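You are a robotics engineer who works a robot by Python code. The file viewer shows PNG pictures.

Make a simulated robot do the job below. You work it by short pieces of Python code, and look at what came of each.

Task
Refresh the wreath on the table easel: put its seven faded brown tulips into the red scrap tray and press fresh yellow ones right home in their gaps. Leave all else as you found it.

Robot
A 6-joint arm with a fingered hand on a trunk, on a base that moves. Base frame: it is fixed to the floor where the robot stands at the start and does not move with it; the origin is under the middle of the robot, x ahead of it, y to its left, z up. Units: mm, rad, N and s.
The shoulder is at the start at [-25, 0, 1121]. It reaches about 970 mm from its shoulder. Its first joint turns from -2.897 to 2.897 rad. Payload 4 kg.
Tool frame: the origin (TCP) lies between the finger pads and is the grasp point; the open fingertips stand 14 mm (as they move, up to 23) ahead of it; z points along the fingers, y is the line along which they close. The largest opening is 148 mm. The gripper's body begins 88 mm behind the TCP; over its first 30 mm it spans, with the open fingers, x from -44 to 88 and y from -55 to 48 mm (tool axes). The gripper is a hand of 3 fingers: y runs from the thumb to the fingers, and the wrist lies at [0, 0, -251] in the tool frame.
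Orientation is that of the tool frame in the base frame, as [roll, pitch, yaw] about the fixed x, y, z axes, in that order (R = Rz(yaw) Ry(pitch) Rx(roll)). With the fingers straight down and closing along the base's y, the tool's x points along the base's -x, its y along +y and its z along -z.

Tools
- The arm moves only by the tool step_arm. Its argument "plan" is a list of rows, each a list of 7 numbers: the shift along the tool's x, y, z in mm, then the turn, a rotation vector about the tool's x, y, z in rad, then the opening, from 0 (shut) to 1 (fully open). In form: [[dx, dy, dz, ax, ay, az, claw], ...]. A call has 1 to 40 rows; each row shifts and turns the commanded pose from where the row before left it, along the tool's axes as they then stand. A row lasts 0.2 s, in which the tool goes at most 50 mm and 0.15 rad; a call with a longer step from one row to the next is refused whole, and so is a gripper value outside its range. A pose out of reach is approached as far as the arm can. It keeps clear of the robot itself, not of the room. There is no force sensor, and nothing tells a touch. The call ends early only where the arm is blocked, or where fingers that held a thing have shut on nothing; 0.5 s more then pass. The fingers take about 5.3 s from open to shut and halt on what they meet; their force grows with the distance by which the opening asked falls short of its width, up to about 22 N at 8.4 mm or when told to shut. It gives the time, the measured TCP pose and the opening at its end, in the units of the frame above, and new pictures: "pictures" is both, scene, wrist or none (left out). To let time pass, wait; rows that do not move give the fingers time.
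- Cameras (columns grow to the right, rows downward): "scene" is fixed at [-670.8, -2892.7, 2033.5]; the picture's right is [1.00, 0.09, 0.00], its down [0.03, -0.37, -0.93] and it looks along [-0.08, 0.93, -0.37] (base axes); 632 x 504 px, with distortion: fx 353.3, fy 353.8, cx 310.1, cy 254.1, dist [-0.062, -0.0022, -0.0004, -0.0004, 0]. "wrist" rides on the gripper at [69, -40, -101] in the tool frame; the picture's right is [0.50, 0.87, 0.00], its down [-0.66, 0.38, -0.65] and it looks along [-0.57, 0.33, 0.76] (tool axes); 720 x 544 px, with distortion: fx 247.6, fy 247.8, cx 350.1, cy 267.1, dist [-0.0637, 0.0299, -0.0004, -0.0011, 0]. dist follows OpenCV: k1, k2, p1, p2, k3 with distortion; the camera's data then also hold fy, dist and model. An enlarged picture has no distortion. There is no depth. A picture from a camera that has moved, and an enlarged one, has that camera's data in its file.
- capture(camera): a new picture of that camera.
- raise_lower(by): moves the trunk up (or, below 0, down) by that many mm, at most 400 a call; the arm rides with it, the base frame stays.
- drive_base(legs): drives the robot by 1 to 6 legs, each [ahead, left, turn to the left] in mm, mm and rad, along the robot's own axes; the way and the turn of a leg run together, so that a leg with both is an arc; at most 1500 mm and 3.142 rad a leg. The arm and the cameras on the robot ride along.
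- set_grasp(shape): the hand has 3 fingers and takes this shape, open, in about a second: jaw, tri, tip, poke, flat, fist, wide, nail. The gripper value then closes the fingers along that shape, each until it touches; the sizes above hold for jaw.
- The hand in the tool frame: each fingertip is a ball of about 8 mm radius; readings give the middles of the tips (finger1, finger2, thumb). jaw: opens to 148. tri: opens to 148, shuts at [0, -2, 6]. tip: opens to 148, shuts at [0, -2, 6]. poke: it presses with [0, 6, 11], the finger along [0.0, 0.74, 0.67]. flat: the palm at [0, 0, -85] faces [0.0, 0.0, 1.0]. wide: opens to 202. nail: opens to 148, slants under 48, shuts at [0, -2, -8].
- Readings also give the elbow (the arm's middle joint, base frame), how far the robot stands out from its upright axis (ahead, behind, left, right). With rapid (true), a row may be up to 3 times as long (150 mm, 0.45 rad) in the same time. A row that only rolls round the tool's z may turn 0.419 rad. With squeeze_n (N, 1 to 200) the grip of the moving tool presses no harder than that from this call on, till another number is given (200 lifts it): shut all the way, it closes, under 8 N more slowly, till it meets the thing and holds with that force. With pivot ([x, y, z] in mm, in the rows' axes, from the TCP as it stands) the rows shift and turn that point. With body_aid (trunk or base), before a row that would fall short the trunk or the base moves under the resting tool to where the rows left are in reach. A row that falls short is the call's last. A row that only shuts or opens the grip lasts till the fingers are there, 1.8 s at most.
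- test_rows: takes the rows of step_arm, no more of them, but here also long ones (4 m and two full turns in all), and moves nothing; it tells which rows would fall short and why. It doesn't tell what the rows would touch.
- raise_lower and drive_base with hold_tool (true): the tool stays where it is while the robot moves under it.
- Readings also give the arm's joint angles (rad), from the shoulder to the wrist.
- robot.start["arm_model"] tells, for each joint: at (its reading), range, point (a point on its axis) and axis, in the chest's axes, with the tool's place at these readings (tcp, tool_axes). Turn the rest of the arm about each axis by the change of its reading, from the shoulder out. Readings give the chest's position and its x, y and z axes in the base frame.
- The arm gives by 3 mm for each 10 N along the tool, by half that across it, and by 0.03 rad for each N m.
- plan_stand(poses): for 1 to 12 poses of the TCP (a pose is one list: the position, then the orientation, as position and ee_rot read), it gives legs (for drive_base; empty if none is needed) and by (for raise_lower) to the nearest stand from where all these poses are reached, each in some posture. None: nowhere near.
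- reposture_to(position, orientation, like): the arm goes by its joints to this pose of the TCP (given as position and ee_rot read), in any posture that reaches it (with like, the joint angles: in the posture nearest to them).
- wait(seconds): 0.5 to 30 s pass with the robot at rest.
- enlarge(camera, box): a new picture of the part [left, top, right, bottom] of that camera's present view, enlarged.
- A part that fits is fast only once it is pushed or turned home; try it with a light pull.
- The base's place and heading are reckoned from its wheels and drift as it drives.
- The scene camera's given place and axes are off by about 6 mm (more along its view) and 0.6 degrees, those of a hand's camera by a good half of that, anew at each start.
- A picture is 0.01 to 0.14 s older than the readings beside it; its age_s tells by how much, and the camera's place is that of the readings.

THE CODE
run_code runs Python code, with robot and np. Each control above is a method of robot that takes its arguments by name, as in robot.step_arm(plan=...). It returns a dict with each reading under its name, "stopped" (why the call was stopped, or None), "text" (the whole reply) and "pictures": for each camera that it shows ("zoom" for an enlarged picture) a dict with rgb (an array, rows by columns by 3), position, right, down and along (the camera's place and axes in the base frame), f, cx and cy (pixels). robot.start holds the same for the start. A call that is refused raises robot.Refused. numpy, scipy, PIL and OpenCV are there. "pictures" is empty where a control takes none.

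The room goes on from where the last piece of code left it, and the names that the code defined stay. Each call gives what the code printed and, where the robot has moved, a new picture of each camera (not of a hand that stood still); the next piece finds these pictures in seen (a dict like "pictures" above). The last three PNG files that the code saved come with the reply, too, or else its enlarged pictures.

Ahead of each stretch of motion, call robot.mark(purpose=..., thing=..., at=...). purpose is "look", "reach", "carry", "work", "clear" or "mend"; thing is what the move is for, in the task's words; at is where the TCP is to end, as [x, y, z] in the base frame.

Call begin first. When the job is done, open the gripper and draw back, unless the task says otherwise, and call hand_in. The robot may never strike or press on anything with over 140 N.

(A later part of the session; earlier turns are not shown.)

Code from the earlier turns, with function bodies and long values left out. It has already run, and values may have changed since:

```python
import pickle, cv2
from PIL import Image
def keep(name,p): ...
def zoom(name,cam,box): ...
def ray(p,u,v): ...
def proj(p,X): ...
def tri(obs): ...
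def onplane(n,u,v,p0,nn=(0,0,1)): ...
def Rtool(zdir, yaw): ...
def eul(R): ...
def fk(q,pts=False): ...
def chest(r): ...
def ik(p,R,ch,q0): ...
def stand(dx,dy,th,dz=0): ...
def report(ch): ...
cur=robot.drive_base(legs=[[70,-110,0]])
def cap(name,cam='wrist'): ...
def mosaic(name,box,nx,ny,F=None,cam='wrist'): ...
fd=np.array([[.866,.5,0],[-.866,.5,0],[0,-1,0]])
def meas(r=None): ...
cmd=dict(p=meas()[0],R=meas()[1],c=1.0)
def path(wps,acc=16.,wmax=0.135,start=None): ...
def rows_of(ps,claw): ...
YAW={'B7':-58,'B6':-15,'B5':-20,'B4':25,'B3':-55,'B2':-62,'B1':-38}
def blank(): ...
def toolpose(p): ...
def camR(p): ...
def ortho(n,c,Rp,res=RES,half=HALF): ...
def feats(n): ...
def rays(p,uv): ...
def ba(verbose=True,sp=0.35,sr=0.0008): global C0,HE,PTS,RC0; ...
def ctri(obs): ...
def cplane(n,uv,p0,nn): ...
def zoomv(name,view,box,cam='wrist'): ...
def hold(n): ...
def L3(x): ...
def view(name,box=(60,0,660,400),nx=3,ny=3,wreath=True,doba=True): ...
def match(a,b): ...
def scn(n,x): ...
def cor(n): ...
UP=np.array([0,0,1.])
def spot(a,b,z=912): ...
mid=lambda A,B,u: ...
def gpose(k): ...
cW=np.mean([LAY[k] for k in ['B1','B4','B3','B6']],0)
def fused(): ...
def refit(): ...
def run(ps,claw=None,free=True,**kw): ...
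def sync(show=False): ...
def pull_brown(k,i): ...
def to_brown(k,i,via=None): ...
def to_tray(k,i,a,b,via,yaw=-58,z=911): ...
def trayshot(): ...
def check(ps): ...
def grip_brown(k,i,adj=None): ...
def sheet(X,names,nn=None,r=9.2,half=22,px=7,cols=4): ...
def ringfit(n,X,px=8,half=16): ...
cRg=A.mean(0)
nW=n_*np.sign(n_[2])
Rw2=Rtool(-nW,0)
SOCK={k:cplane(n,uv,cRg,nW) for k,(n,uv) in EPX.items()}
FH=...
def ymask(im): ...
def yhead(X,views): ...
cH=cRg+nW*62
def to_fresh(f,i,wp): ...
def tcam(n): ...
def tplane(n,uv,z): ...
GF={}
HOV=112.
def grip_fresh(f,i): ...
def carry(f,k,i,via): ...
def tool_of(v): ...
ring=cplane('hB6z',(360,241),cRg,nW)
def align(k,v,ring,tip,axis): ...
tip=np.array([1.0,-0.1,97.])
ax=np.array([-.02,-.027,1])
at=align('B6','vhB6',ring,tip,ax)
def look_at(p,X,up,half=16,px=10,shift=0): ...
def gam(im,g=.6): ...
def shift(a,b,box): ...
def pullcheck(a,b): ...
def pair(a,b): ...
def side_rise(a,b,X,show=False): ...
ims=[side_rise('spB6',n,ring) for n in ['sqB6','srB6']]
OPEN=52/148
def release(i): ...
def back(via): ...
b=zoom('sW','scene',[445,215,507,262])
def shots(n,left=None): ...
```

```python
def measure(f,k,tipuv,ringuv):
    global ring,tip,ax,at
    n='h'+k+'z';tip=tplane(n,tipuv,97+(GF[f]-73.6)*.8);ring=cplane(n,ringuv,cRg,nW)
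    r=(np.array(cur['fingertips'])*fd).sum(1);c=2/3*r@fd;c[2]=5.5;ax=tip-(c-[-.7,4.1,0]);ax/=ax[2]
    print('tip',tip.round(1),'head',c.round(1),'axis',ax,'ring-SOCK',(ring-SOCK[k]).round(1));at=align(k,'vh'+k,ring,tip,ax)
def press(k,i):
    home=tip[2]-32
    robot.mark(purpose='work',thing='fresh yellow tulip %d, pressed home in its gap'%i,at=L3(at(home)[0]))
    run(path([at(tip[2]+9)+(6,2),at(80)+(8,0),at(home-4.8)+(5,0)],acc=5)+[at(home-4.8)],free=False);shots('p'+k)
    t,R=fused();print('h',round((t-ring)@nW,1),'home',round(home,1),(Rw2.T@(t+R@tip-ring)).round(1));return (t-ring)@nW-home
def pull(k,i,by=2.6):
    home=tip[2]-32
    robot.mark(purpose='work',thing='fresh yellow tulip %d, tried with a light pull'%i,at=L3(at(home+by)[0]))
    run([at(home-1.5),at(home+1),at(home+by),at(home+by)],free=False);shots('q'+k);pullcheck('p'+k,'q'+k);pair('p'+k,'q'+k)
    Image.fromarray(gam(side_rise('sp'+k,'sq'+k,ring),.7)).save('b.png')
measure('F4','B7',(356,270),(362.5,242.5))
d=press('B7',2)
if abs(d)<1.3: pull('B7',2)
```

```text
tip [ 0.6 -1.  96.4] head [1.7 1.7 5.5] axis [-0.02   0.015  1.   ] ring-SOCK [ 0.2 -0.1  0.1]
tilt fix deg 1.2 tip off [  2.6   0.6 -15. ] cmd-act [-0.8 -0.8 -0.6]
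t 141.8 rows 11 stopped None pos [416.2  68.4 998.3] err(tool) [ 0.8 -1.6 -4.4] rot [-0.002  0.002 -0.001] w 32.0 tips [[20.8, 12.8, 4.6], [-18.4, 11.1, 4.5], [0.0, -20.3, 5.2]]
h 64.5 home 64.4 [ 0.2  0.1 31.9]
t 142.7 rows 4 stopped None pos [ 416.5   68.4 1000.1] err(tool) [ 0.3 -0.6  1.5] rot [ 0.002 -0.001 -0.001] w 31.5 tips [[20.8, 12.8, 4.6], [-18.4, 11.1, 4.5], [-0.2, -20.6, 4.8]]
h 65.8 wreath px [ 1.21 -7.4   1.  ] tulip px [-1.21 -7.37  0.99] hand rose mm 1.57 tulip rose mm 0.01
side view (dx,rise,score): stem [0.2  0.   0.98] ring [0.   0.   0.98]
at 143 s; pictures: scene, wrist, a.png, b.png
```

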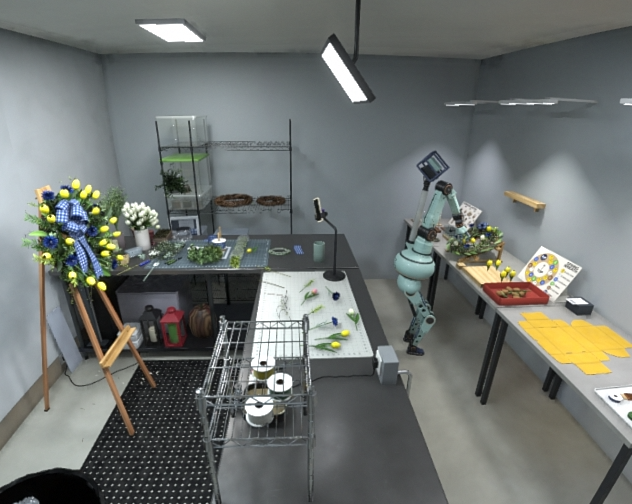

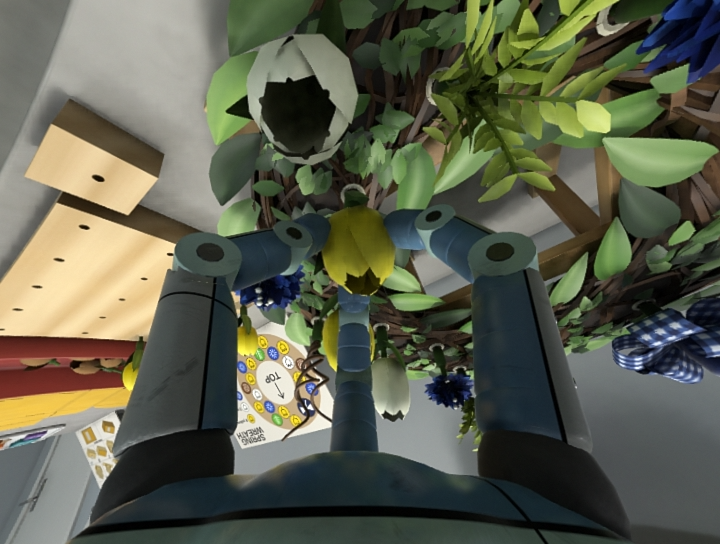

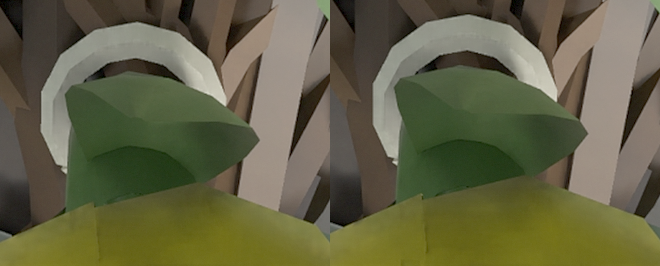

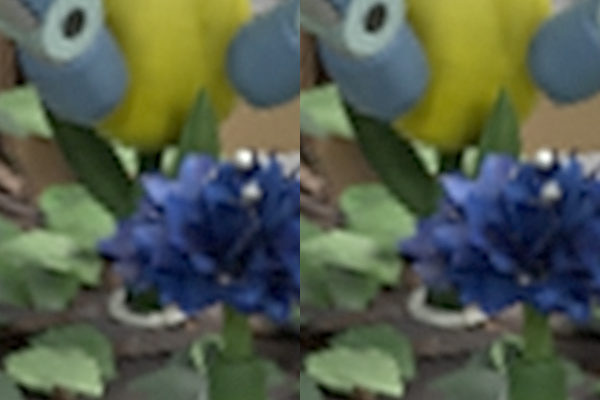

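```python
for k in FH: FH[k]=FH[k]+[0.7,0,0]
release(2);to_fresh('F1',3,back([440,-90,1090]))
```

```text
t 143.7 rows 1 stopped None pos [ 416.2   67.8 1001.1] err(tool) [-0.2 -0.8  0.4] rot [ 0.002 -0.001 -0.001] w 53.5 tips [[30.0, 17.0, 5.7], [-28.7, 16.8, 6.5], [-0.3, -32.6, 5.6]]
ik 0.0 min [-0.61 -0.26  1.7  -0.7   0.33 -0.42] max [0.22 0.49 2.38 0.04 0.96 0.61] step 0.22
over heads 80.8597845151039
t 147.8 rows 18 stopped None pos [ 548.  -220.2  930.3] err(tool) [-0.4  0.7 -1. ] rot [-0.003 -0.001 -0.005] w 53.7 tips [[30.0, 17.0, 5.7], [-30.1, 16.5, 6.4], [-0.7, -34.4, 4.9]]
at 148 s; pictures: scene, wrist, a.png
```

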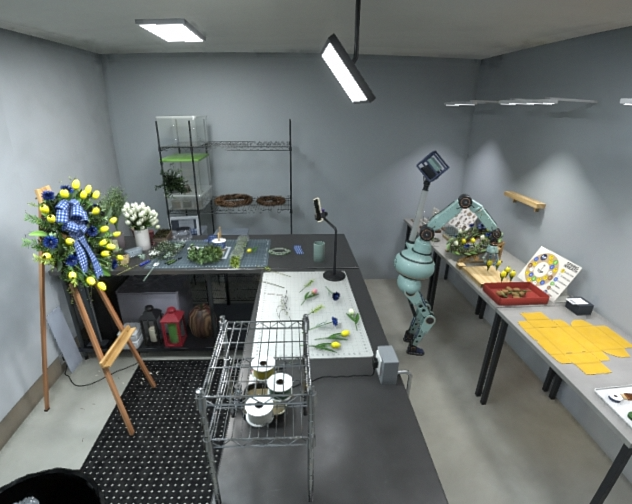

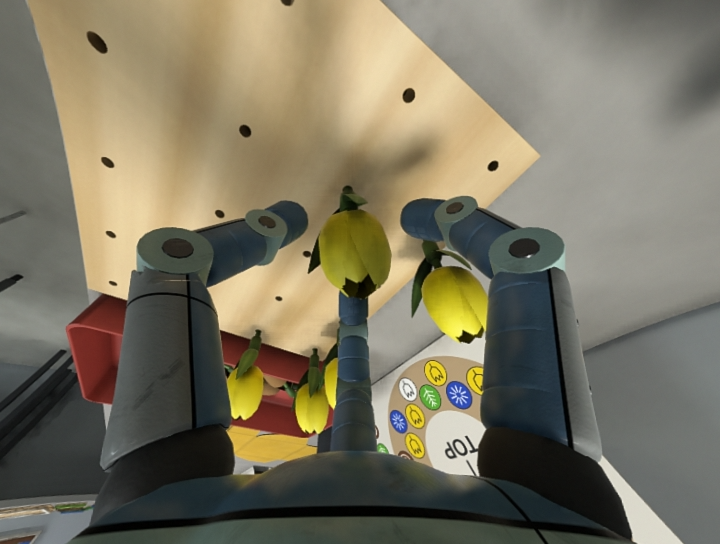

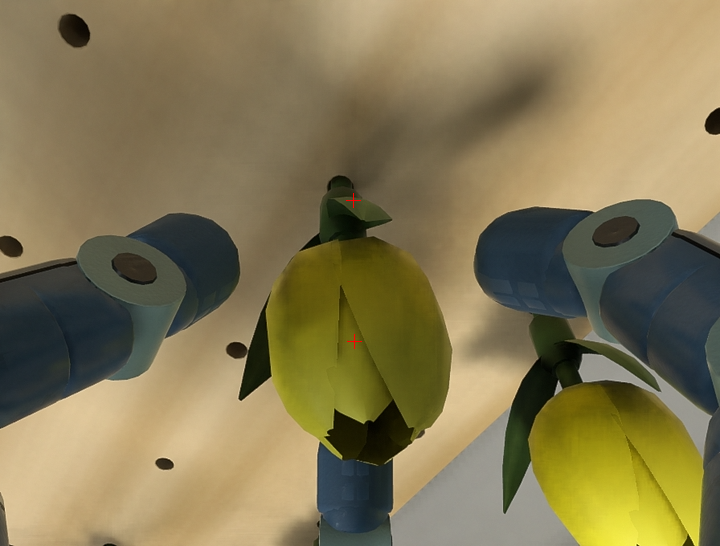

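```python
grip_fresh('F1',3);carry('F1','B1',3,via=[400,-60,1150]);view('vhB1')
```

```text
t 149.3 rows 1 stopped None pos [ 547.6 -220.1  930.2] err(tool) [-0.3  0.3 -0.9] rot [-0.001 -0.001 -0.005] w 32.5 tips [[18.9, 11.6, 4.9], [-19.0, 10.4, 4.6], [-0.1, -23.2, 5.6]]
grasp height 73.85496137890652
ik 0.0 min [-1.19 -0.37  1.62 -0.86  0.6  -0.47] max [0.22 0.49 2.33 0.04 1.11 0.84] step 0.19
tip clear 51.233964420033665 1013.9129786433198
t 154.4 rows 23 stopped None pos [ 318.5  186.8 1013.2] err(tool) [ 0.9 -1.6  1.5] rot [-0.001 -0.    -0.002] w 32.3 tips [[20.0, 11.4, 4.5], [-19.3, 9.9, 5.1], [-0.1, -23.2, 5.6]]
vhB1 matches {'veB2': 147, 'v4': 148, 'v3': 142, 'veB1': 1014, 'vgB1': 444, 'vhB7': 148, 'm1': 27, 'vgB2': 103}
tracks 6793 med err mrad 0.2 HE [-1.23 -0.02  4.19] [ 0.9 -6.3  0.1] sd [0.19 0.71 0.81] [0.5 0.6 0.6]
at 154 s; pictures: scene, wrist, b.png, c.png
```

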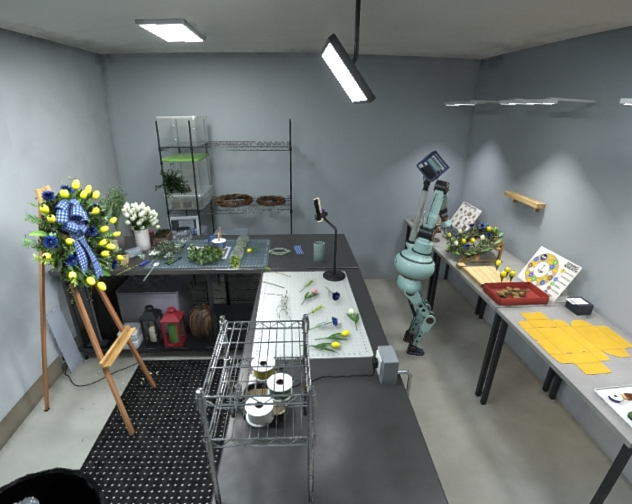

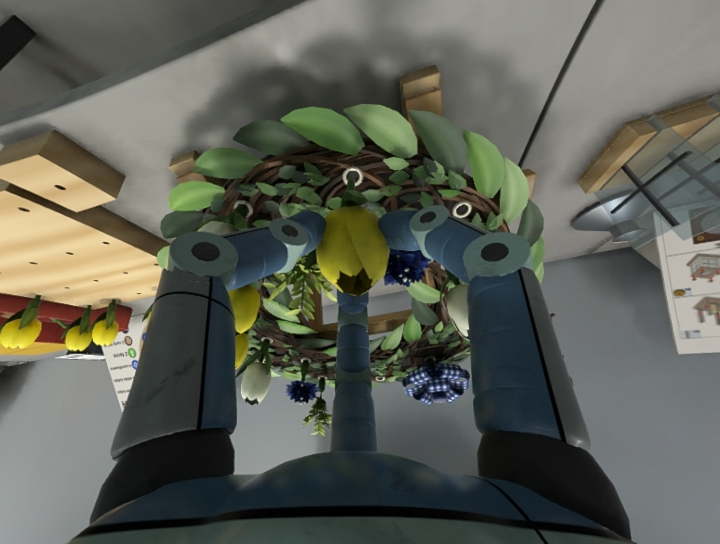

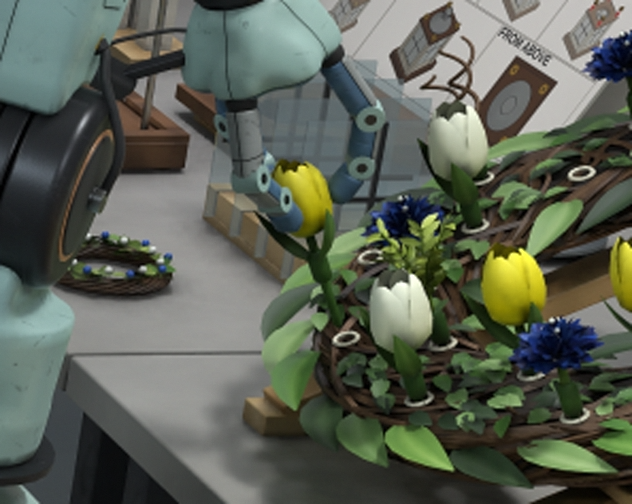

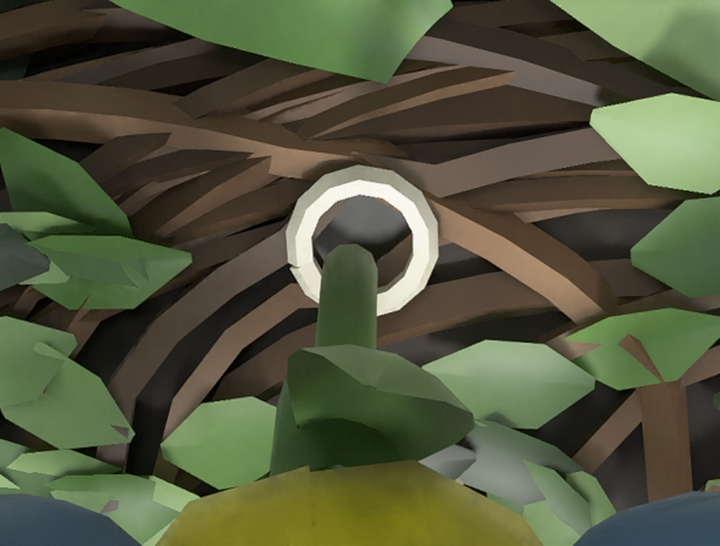

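```python
measure('F1','B1',(349.5,272),(362.5,242))
ps=path([at(106)+(6,2),at(60)+(8,0)],acc=5);e=check(ps);tr=robot.test_rows(plan=rows_of(ps,0))['text'];print(tr)
if e<1:
    d=press('B1',3)
    if abs(d)<1.3: pull('B1',3)
```

```text
tip [-0.3 -1.3 97.2] head [ 0.8 -0.6  5.5] axis [-0.019  0.037  1.   ] ring-SOCK [ 0.1 -0.   0. ]
tilt fix deg 2.4 tip off [  2.2  -1.2 -13.9] cmd-act [-1.4  0.  -0.9]
ik 0.0 min [-1.07  0.06  2.28 -0.91  0.51  0.74] max [-0.98  0.19  2.33 -0.78  0.61  0.85] step 0.04
every row is in reach
fingertips at the last pose, as now bent (base frame): [[338.0, 215.0, 962.0], [366.0, 190.0, 972.0], [333.0, 176.0, 959.0]]
t 156.9 rows 12 stopped None pos [342.4 192.7 974.4] err(tool) [ 0.5 -0.6 -4.3] rot [ 0.001 -0.     0.002] w 32.9 tips [[18.8, 11.2, 5.1], [-19.4, 10.6, 4.2], [-0.1, -23.2, 5.6]]
h 65.3 home 65.2 [ 0.1 -0.1 31.8]
t 157.8 rows 4 stopped None pos [342.6 192.1 975.7] err(tool) [-0.5 -0.3  2. ] rot [ 0.001 -0.     0.002] w 32.3 tips [[18.8, 11.2, 5.1], [-18.7, 9.6, 5.1], [0.4, -24.0, 5.3]]
h 66.3 wreath px [  1.16 -12.83   1.  ] tulip px [-2.   -6.94  0.99] hand rose mm 2.73 tulip rose mm 1.25
side view (dx,rise,score): stem [0.2  0.2  0.98] ring [0.   0.   0.99]
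at 158 s; pictures: scene, wrist, a.png, b.png
```

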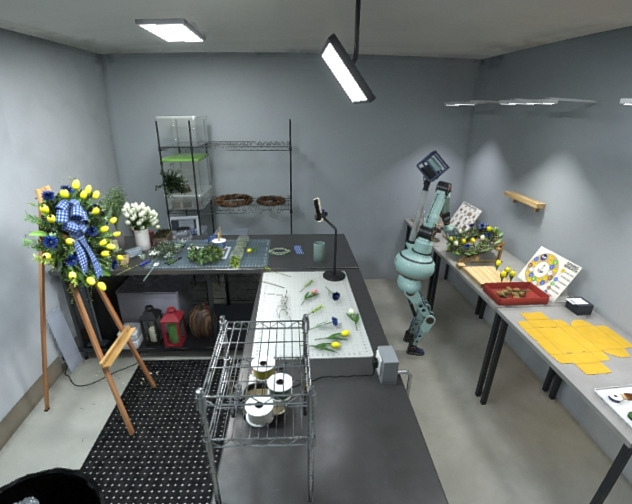

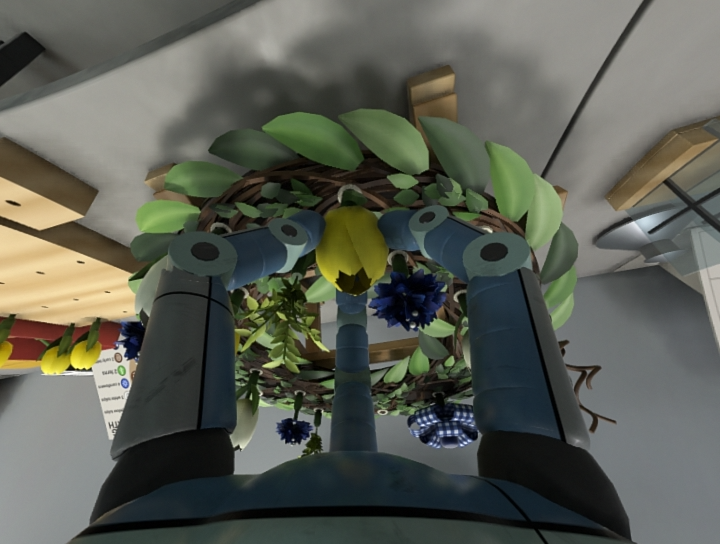

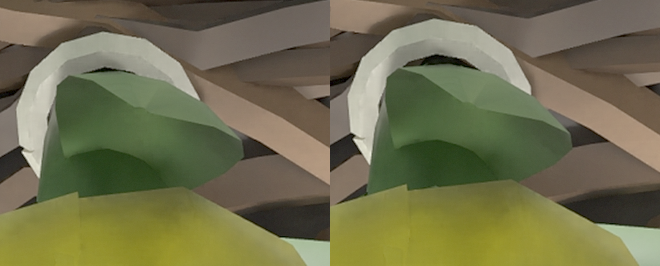

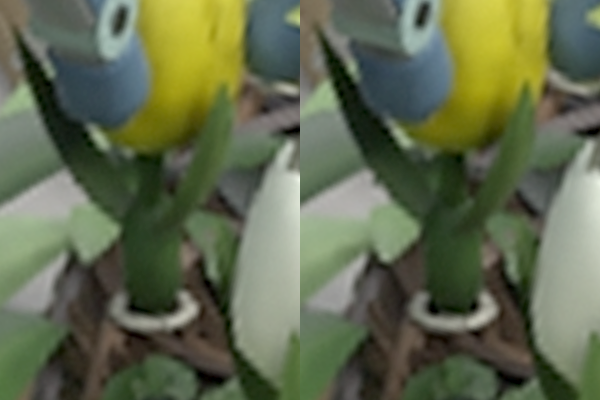

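```python
OPEN=50/148
release(3);to_fresh('F2',4,back([440,-50,1105]))
```

```text
t 158.8 rows 1 stopped None pos [341.6 193.3 977.3] err(tool) [0.6 0.4 0.1] rot [-0.001  0.001  0.001] w 51.0 tips [[28.0, 16.1, 4.9], [-28.5, 14.9, 4.0], [-0.4, -33.3, 6.5]]
ik 0.0 min [-1.08 -0.19  1.4  -0.9   0.52 -0.38] max [0.17 0.64 2.29 0.03 1.08 0.84] step 0.16
over heads 64.50839645946725
t 163.7 rows 22 stopped None pos [ 621.2 -207.8  928. ] err(tool) [1.1 0.1 1.3] rot [-0.001 -0.001  0.   ] w 51.0 tips [[28.9, 15.6, 4.7], [-28.5, 14.9, 4.0], [-0.4, -33.3, 6.5]]
at 164 s; pictures: scene, wrist, a.png
```

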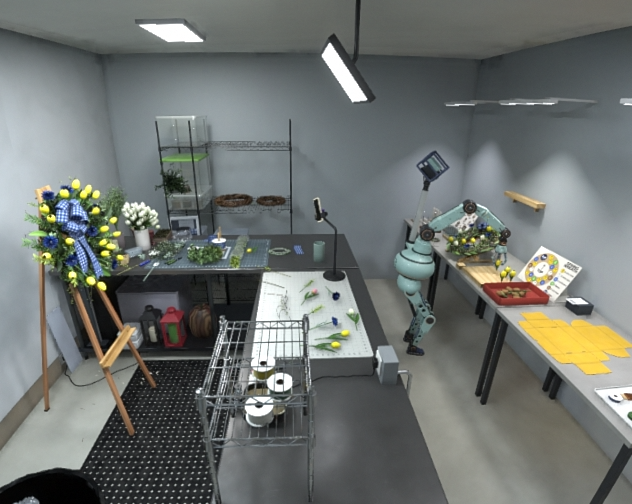

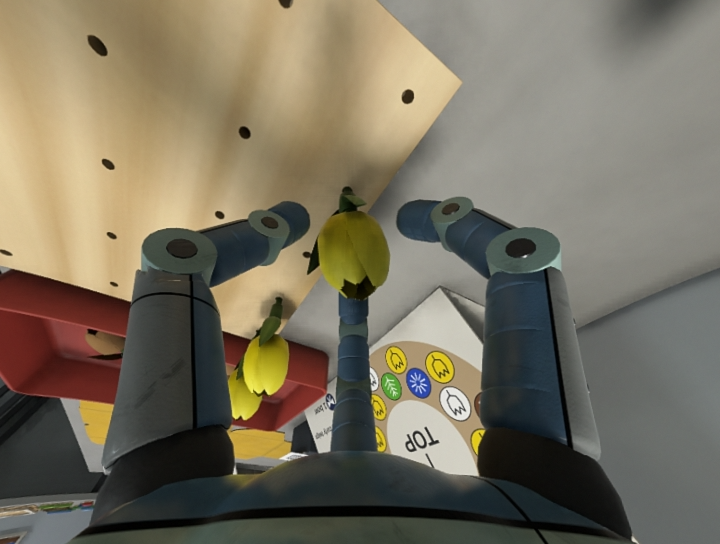

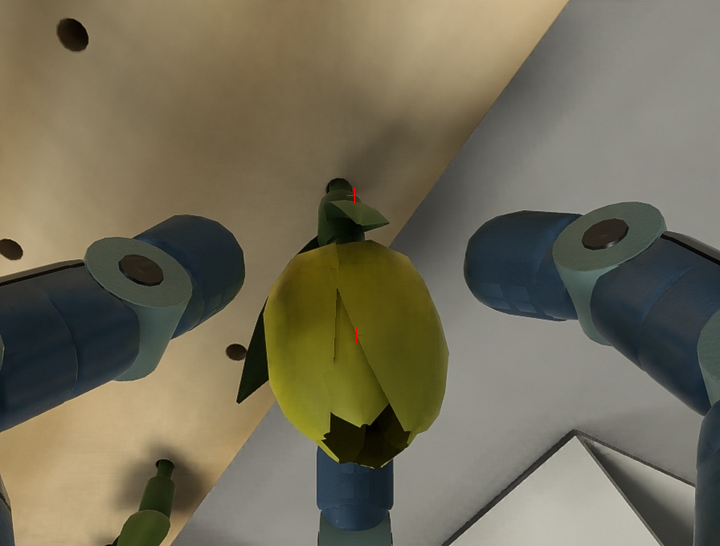

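```python
grip_fresh('F2',4);carry('F2','B2',4,via=[450,-70,1175]);view('vhB2')
```

```text
t 165.3 rows 1 stopped None pos [ 621.  -207.8  927.6] err(tool) [ 1.1 -0.1  1.7] rot [ 0.001 -0.001  0.   ] w 33.7 tips [[19.1, 11.8, 4.5], [-19.5, 11.9, 4.8], [0.1, -22.2, 5.2]]
grasp height 72.11740938151763
ik 0.0 min [-1.2  -0.26  1.32 -0.72  0.73 -0.37] max [0.18 0.64 2.1  0.03 1.21 1.16] step 0.19
tip clear 52.16656275827778 1004.9833443254798
t 170.7 rows 25 stopped None pos [ 358.2  283.6 1038.2] err(tool) [ 0.2 -0.9 -0.1] rot [ 0.003 -0.     0.001] w 33.7 tips [[19.7, 11.2, 5.7], [-19.8, 10.9, 4.8], [0.1, -22.2, 5.2]]
vhB2 matches {'veB2': 1009, 'vhB1': 145, 'vgB3': 107, 'veB1': 210, 'vgB1': 70, 'veB3': 43, 'm1': 19, 'vgB2': 552}
tracks 7434 med err mrad 0.2 HE [-1.24 -0.01  4.19] [ 0.9 -6.2  0.2] sd [0.19 0.71 0.81] [0.5 0.6 0.6]
at 171 s; pictures: scene, wrist, b.png, c.png
```

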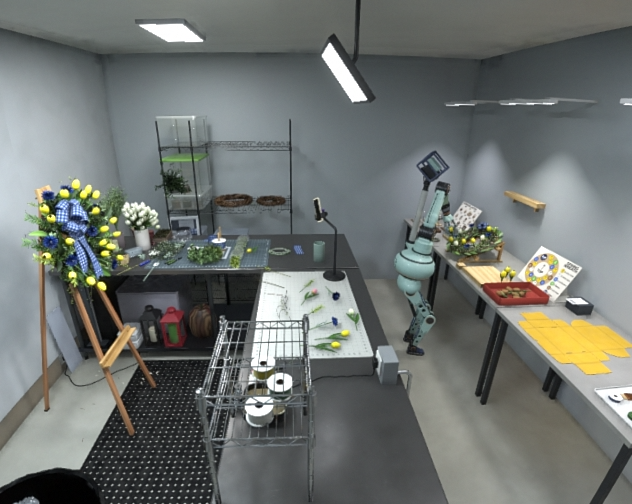

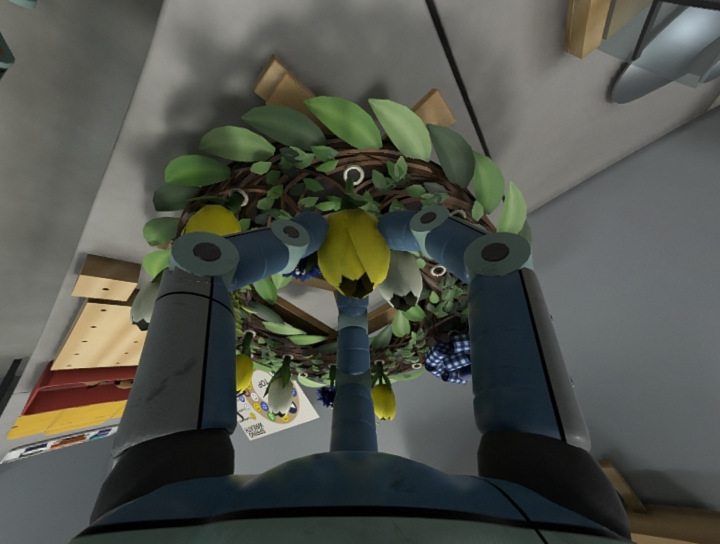

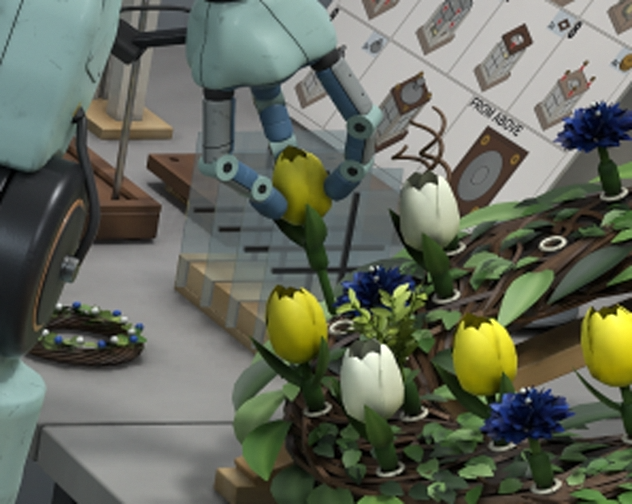

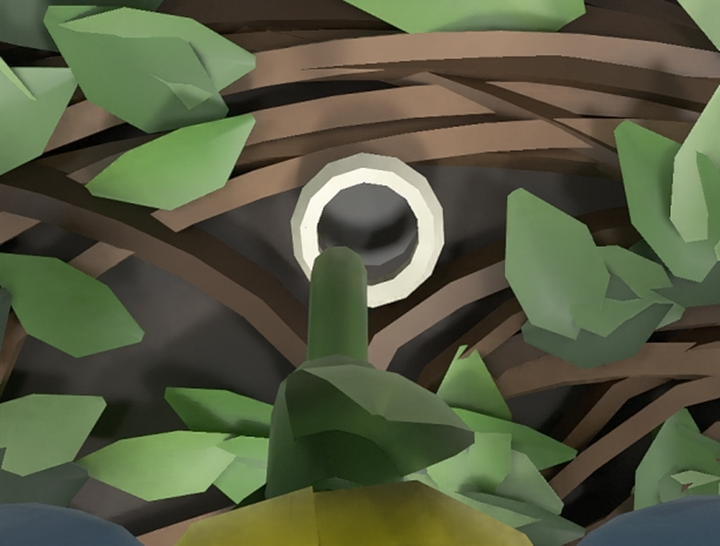

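```python
measure('F2','B2',(339,275),(367.5,231))
d=press('B2',4)
if abs(d)<1.3: pull('B2',4)
```

```text
tip [-0.6 -2.4 95.8] head [0.  0.3 5.5] axis [-0.015  0.016  1.   ] ring-SOCK [ 0.  -0.1  0. ]
tilt fix deg 1.2 tip off [  2.8  -1.8 -16.1] cmd-act [-0.7  0.1 -0.1]
t 173.0 rows 11 stopped None pos [381.8 287.4 997.6] err(tool) [ 0.2  0.1 -6.3] rot [ 0.002  0.001 -0.002] w 34.2 tips [[19.2, 11.0, 3.1], [-20.2, 10.7, 4.3], [-0.3, -22.6, 5.1]]
h 64.9 home 63.8 [-0.5  0.4 30.8]
t 173.9 rows 4 stopped None pos [381.3 287.5 998.9] err(tool) [ 0.3  0.3 -0.3] rot [ 0.003 -0.001 -0.002] w 34.1 tips [[20.5, 9.6, 4.6], [-20.2, 10.7, 4.3], [-0.3, -22.6, 5.1]]
h 66.6 wreath px [ 0.47 -7.26  1.  ] tulip px [-0.69 -8.11  0.98] hand rose mm 1.54 tulip rose mm -0.18
side view (dx,rise,score): stem [0. 0. 1.] ring [0. 0. 1.]
at 174 s; pictures: scene, wrist, a.png, b.png
```

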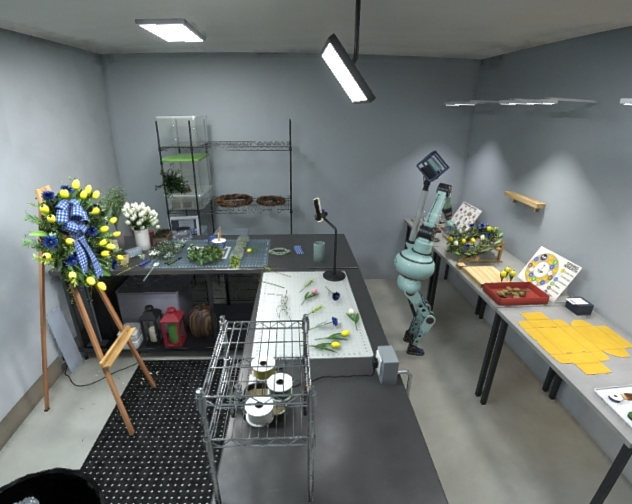

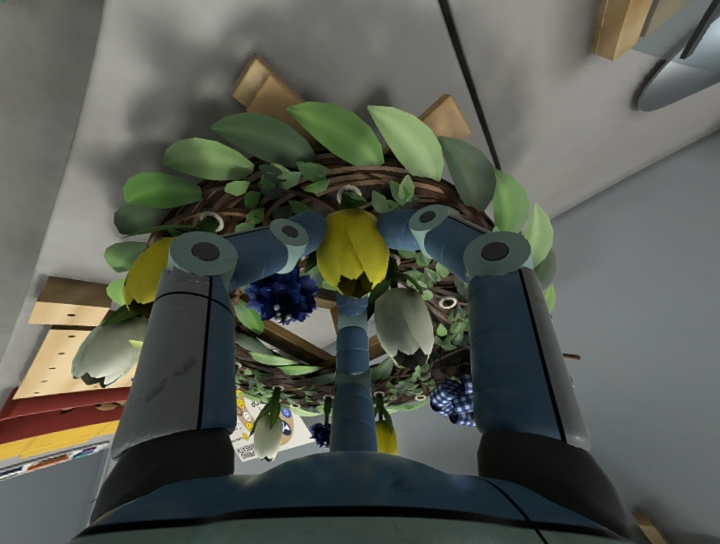

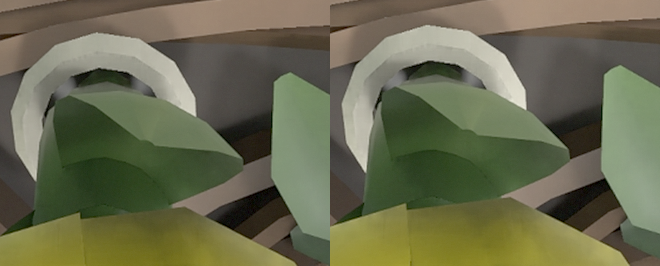

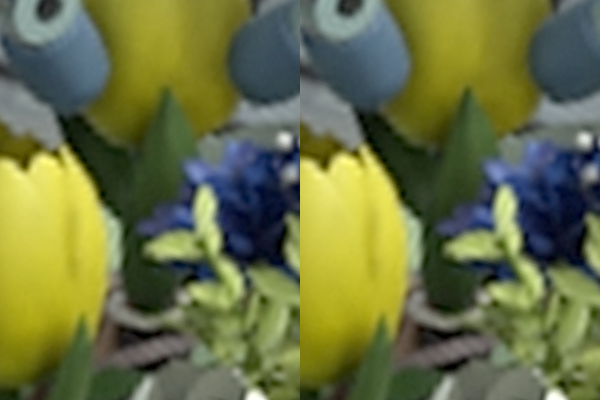

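```python
def pull(k,i,hs):
    robot.mark(purpose='work',thing='fresh yellow tulip %d, tried with a light pull'%i,at=L3(at(hs[-1])[0]))
    run([at(h) for h in hs],free=False);shots('q'+k);pullcheck('p'+k,'q'+k);pair('p'+k,'q'+k)
    Image.fromarray(gam(side_rise('sp'+k,'sq'+k,ring),.7)).save('b.png')
pull('B2',4,[68.1,68.1])
```

```text
t 174.7 rows 2 stopped None pos [381.2 287.5 999.3] err(tool) [0.2 0.4 1. ] rot [ 0.003 -0.001 -0.002] w 33.9 tips [[20.5, 9.6, 4.6], [-20.2, 10.7, 4.3], [-0.3, -22.6, 5.1]]
h 67.0 wreath px [ 0.19 -9.93  1.  ] tulip px [ -1.08 -10.95   0.97] hand rose mm 2.11 tulip rose mm -0.22
side view (dx,rise,score): stem [0.2  0.   0.99] ring [0. 0. 1.]
at 175 s; pictures: scene, wrist, a.png, b.png
```

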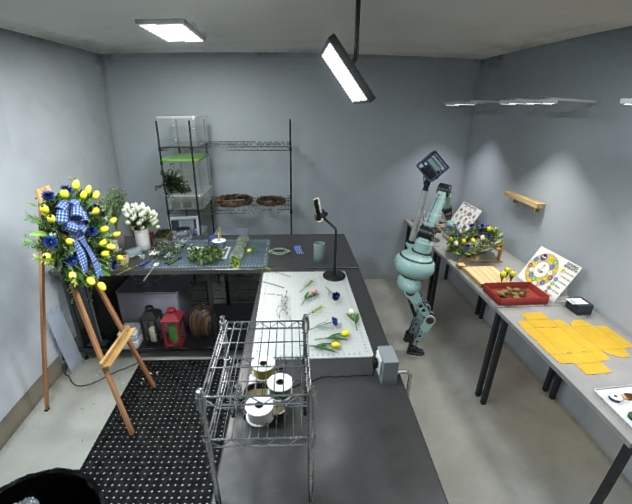

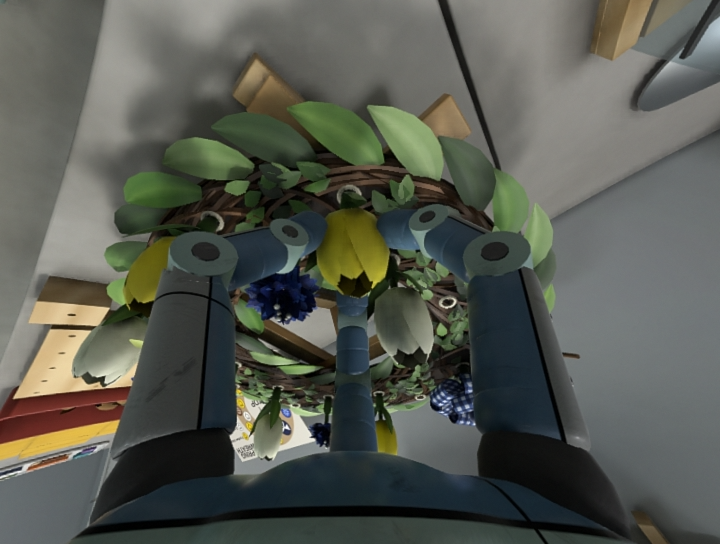

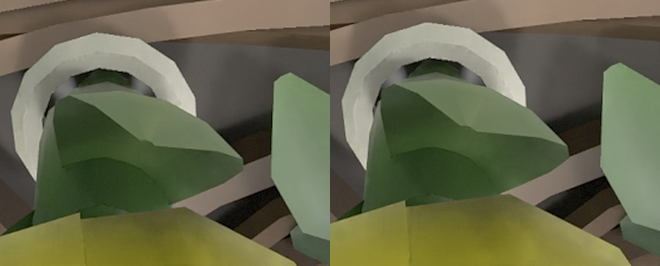

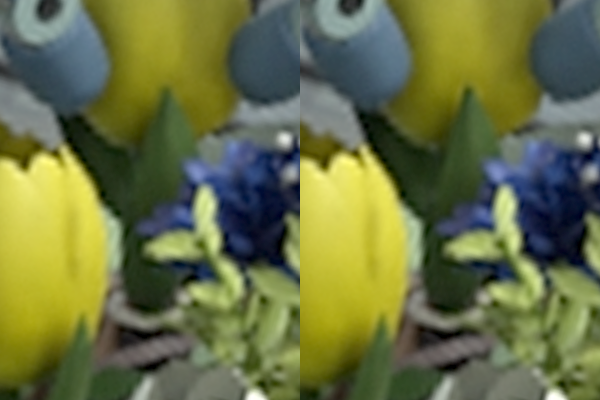

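```python
release(4);to_fresh('F6',5,back([450,-80,1125]))
```

```text
t 175.7 rows 1 stopped None pos [381.  286.7 997.9] err(tool) [-0.3 -0.6  2.1] rot [ 0.001 -0.001 -0.003] w 50.3 tips [[28.7, 16.4, 4.8], [-28.8, 16.3, 5.9], [0.4, -32.3, 6.5]]
ik 0.0 min [-1.11 -0.18  1.24 -0.74  0.64 -0.76] max [0.55 0.74 2.14 0.1  1.15 1.15] step 0.18
over heads 104.38617539392509
t 181.4 rows 27 stopped None pos [ 577.4 -422.8  927.3] err(tool) [-1.2  1.   2. ] rot [-0.002 -0.005 -0.001] w 50.5 tips [[28.8, 16.0, 4.9], [-28.8, 16.3, 5.9], [0.4, -32.3, 6.5]]
at 181 s; pictures: scene, wrist, a.png
```

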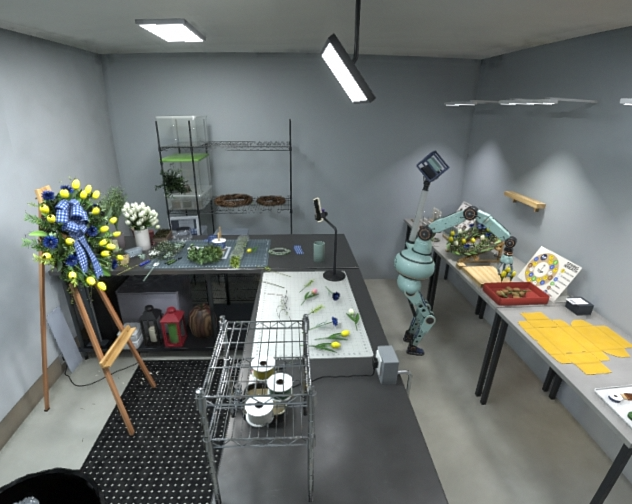

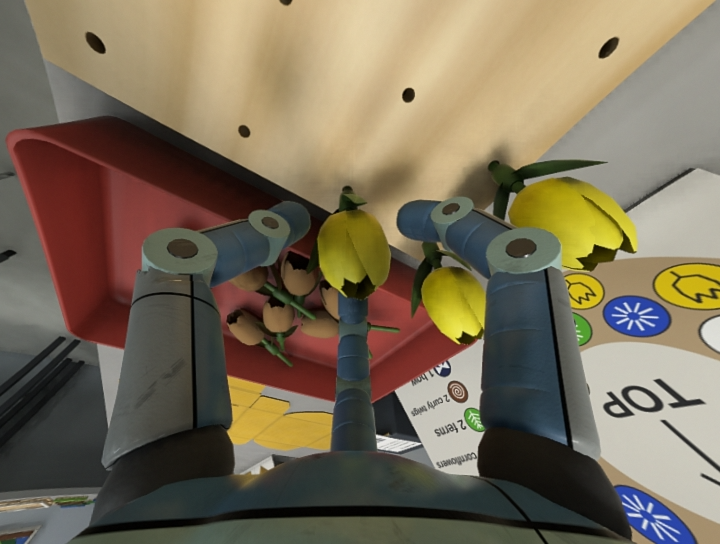

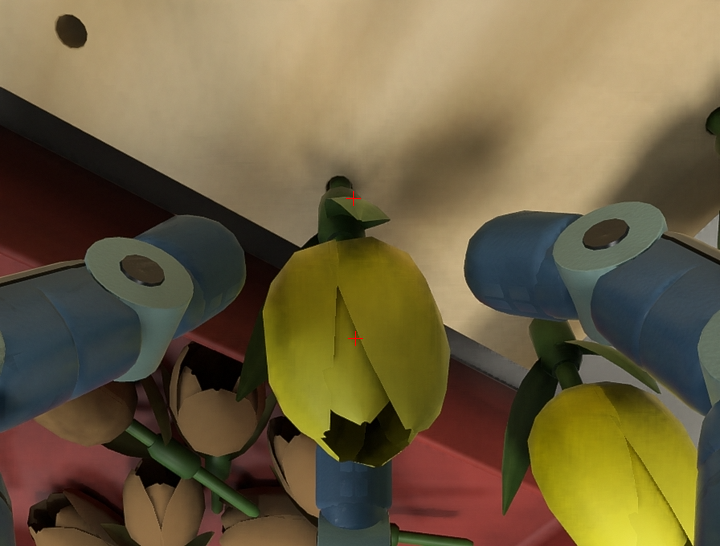

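```python
grip_fresh('F6',5);carry('F6','B3',5,via=[490,-130,1190]);view('vhB3')
```

```text
t 182.9 rows 1 stopped None pos [ 577.2 -422.9  927.4] err(tool) [-1.2  0.8  1.9] rot [-0.001 -0.005 -0.001] w 33.9 tips [[21.6, 11.7, 5.2], [-19.2, 10.2, 5.3], [-0.1, -21.4, 5.2]]
grasp height 72.27173110069509
ik 0.0 min [-0.97 -0.15  1.15 -0.51  0.87 -0.76] max [0.55 0.74 1.89 0.11 1.29 0.6 ] step 0.16
tip clear 61.3323822274678 1004.6716181072704
t 188.9 rows 28 stopped None pos [ 490.   300.2 1096.9] err(tool) [ 0.6  0.4 -0.1] rot [-0.     0.002 -0.   ] w 33.3 tips [[21.6, 11.7, 5.2], [-18.1, 10.6, 5.3], [-0.1, -21.4, 5.2]]
vhB3 matches {'veB2': 123, 'vhB2': 93, 'vgB3': 562, 'vhB1': 20, 'veB1': 41, 'veB3': 1136, 'm1': 37, 'vgB2': 37}
tracks 8269 med err mrad 0.2 HE [-1.25 -0.11  4.16] [ 0.8 -6.5  0.8] sd [0.19 0.71 0.81] [0.5 0.5 0.6]
at 189 s; pictures: scene, wrist, b.png, c.png
```

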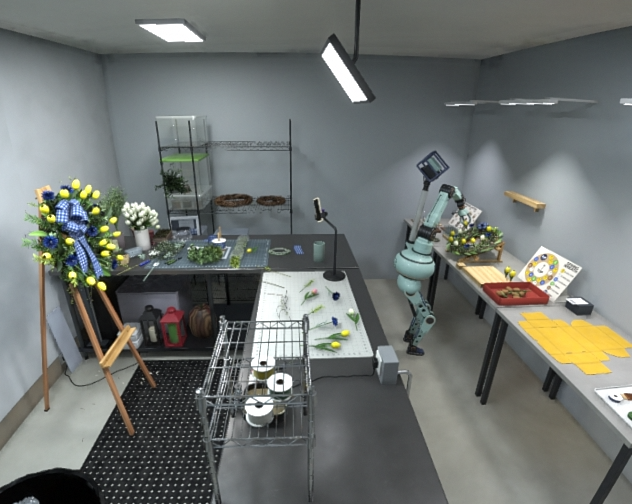

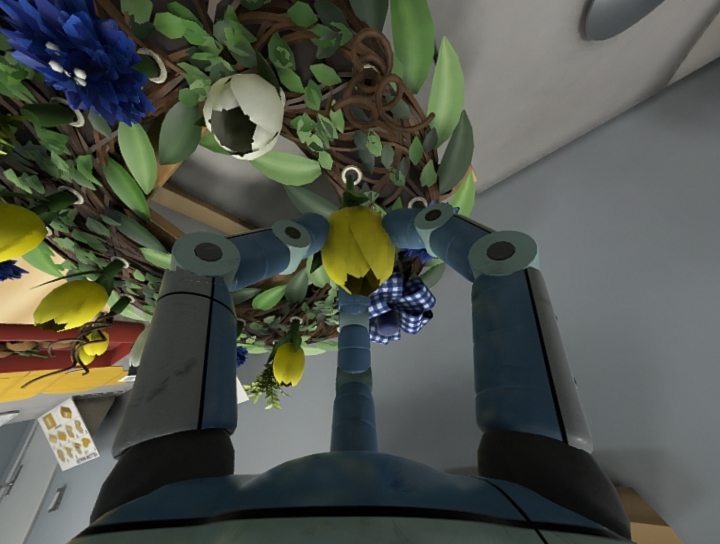

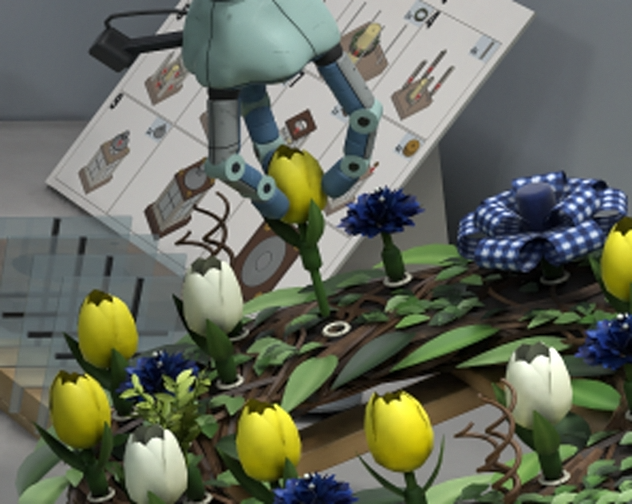

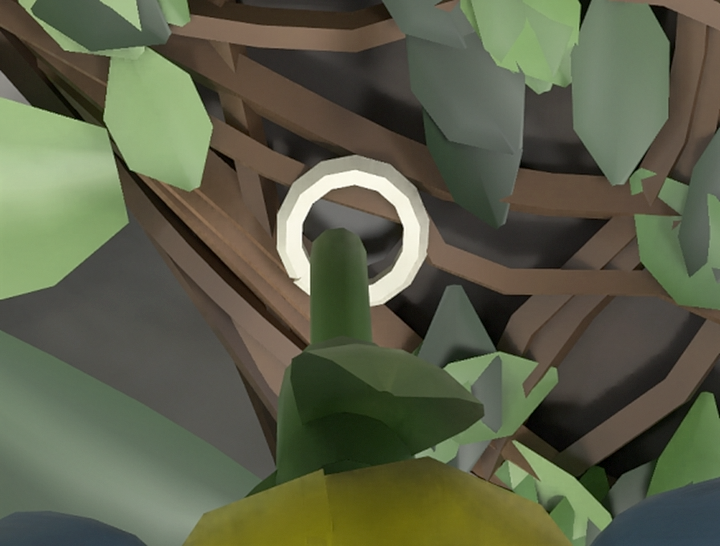

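```python
GF['F6']=73.0
measure('F6','B3',(338,257),(353,232))
def seat(k,i):
    d=press(k,i);h=tip[2]-32+d
    if abs(d)<1.5: pull(k,i,[h-1.5,h+1.2,h+2.9,h+2.9])
seat('B3',5)
```

```text
tip [ 0.8 -3.3 96.5] head [2.1 0.9 5.5] axis [-0.022 -0.001  1.   ] ring-SOCK [0.1 0.  0. ]
tilt fix deg 1.0 tip off [  3.5  -0.  -15.5] cmd-act [-0.2 -0.7  0. ]
t 191.2 rows 11 stopped None pos [ 512.4  300.6 1055.9] err(tool) [-0.  -0.4 -5.9] rot [-0.004  0.    -0.005] w 33.5 tips [[20.5, 11.7, 3.9], [-18.0, 10.8, 3.7], [-0.1, -21.4, 5.2]]
h 65.1 home 64.5 [-0.1 -1.  31.4]
t 192.2 rows 4 stopped None pos [ 513.2  301.  1057.6] err(tool) [-0.5  1.1  1.2] rot [ 0.001 -0.001 -0.004] w 33.2 tips [[21.1, 11.8, 5.3], [-18.8, 10.4, 4.6], [-0.5, -22.1, 5.0]]
h 66.8 wreath px [ 4.07 -3.41  1.  ] tulip px [-0.63 -7.07  0.99] hand rose mm 0.72 tulip rose mm -0.78
side view (dx,rise,score): stem [-0.2   0.    0.99] ring [0.   0.   0.99]
at 192 s; pictures: scene, wrist, a.png, b.png
```

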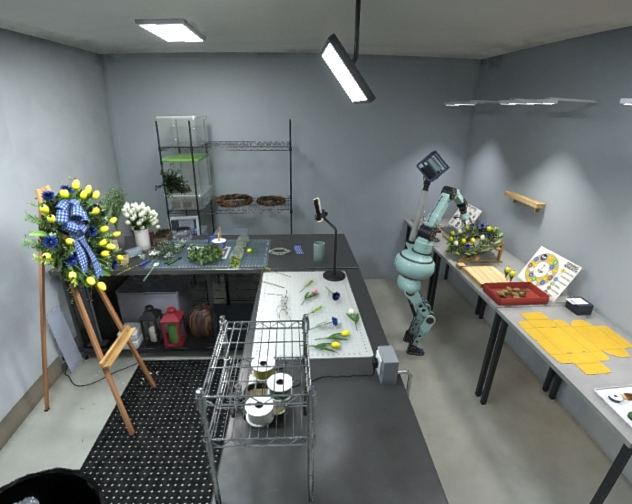

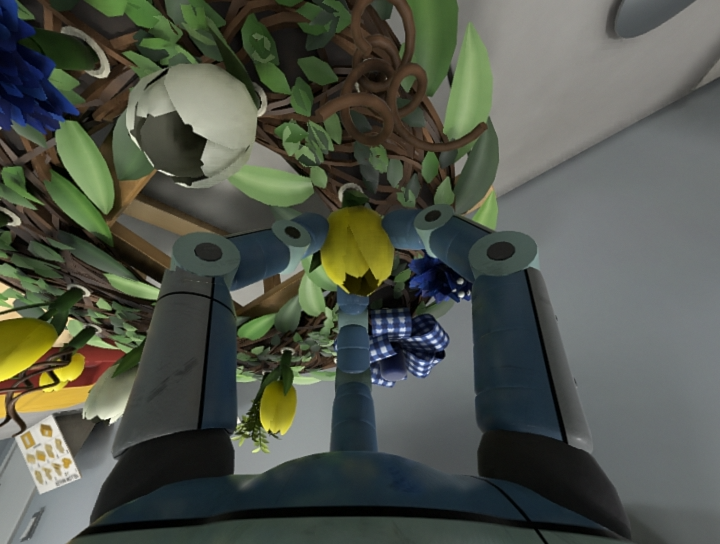

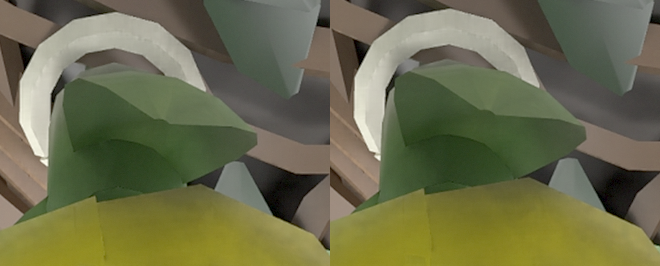

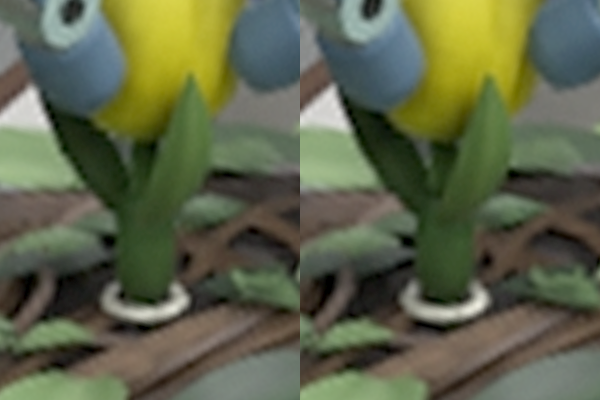

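```python
release(5);to_fresh('F3',6,back([530,-90,1140]))
```

```text
t 193.3 rows 1 stopped None pos [ 510.8  301.8 1057.8] err(tool) [ 1.4 -0.3  0.1] rot [ 0.001 -0.001 -0.004] w 51.3 tips [[29.1, 15.8, 4.8], [-28.6, 15.5, 6.0], [0.1, -33.1, 5.5]]
ik 0.0 min [-0.91  0.02  1.1  -0.5   0.78 -0.58] max [0.38 0.8  1.83 0.06 1.22 0.58] step 0.15
over heads 84.58750218397198
t 198.7 rows 25 stopped None pos [ 640.5 -342.5  927.3] err(tool) [1.  0.1 2. ] rot [-0.002 -0.001 -0.001] w 50.5 tips [[28.6, 17.3, 5.8], [-28.9, 16.4, 6.1], [0.4, -32.8, 5.3]]
at 199 s; pictures: scene, wrist, a.png
```

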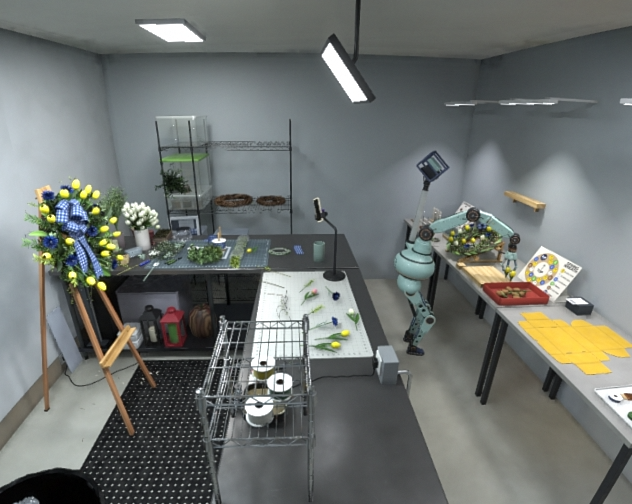

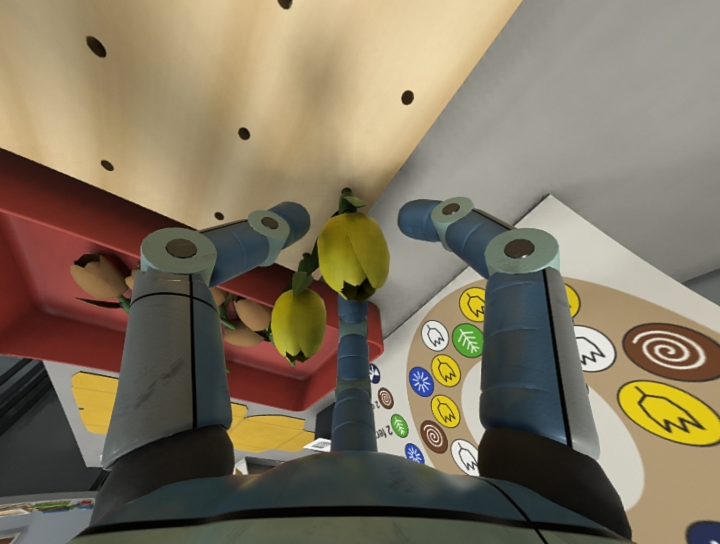

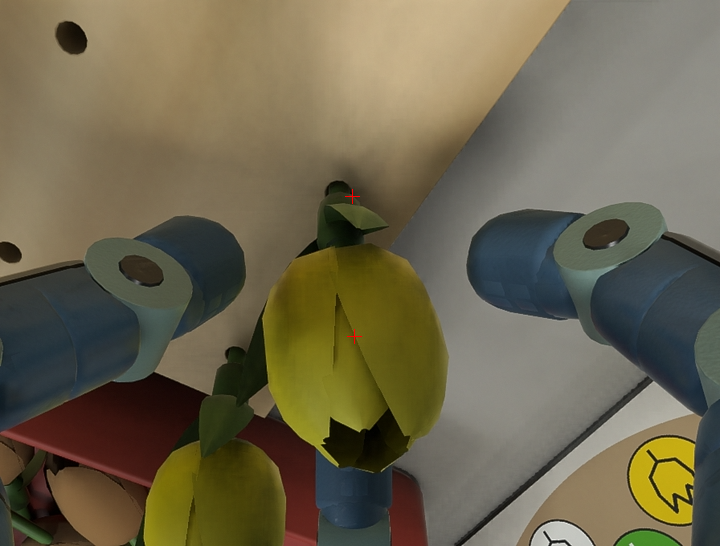

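```python
def carry(f,k,i,via,lift=95):
    p0,R0=cmd['p'].copy(),cmd['R'].copy();R=Rtool(-nW,np.radians(YAW[k]));g=SOCK[k]+nW*HOV
    ps=path([(p0+UP*30,R0,14,0),(p0+UP*lift,R0,42,32),(np.array(via,float),mid(R0,R,.8),46,90),(SOCK[k]+nW*222,R,46,40),(g+nW*35,R,30,0),(g,R,16,0)],acc=14);assert check(ps)<1
    tips=[p+R_[:,2]*98 for p,R_ in ps]
    h1=min([(p-cH)@nW for p in tips if np.linalg.norm(np.cross(p-cW,nW))<260 and np.linalg.norm(np.cross(p-g,nW))>20]);print('tip clear',h1);assert h1>33
    robot.mark(purpose='carry',thing='fresh yellow tulip %d to its gap in the wreath'%i,at=L3(SOCK[k]+nW*66));run(ps);assert not cur['stopped']
    shots('h'+k)
YAW['B4']=-90
grip_fresh('F3',6);carry('F3','B4',6,via=[565,-140,1225]);view('vhB4')
```

```text
t 200.1 rows 1 stopped None pos [ 640.2 -342.7  927.4] err(tool) [ 0.9 -0.3  1.9] rot [-0.002 -0.001 -0.001] w 31.7 tips [[18.8, 11.8, 4.6], [-19.6, 11.8, 5.1], [0.1, -23.3, 5.4]]
grasp height 71.50909514886985
ik 0.0 min [-0.57  0.03  1.09 -0.25  1.03 -0.58] max [0.38 0.8  1.59 0.13 1.23 0.6 ] step 0.13
tip clear 61.22783130318499
t 205.2 rows 24 stopped None pos [ 664.2  182.4 1164.4] err(tool) [-1.   0.7  1.4] rot [ 0.002 -0.001 -0.001] w 31.7 tips [[18.9, 11.4, 4.5], [-19.6, 11.8, 5.1], [0.1, -23.3, 5.4]]
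vhB4 matches {'vgB3': 5, 'vhB3': 7, 'veB4': 45, 'veB5': 6, 'veB3': 11, 'm1': 34, 'vgB4': 15, 'vgB5': 5}
tracks 8306 med err mrad 0.2 HE [-1.26 -0.12  4.11] [ 0.8 -6.5  0.9] sd [0.18 0.71 0.8 ] [0.5 0.5 0.5]
at 205 s; pictures: scene, wrist, b.png, c.png
```

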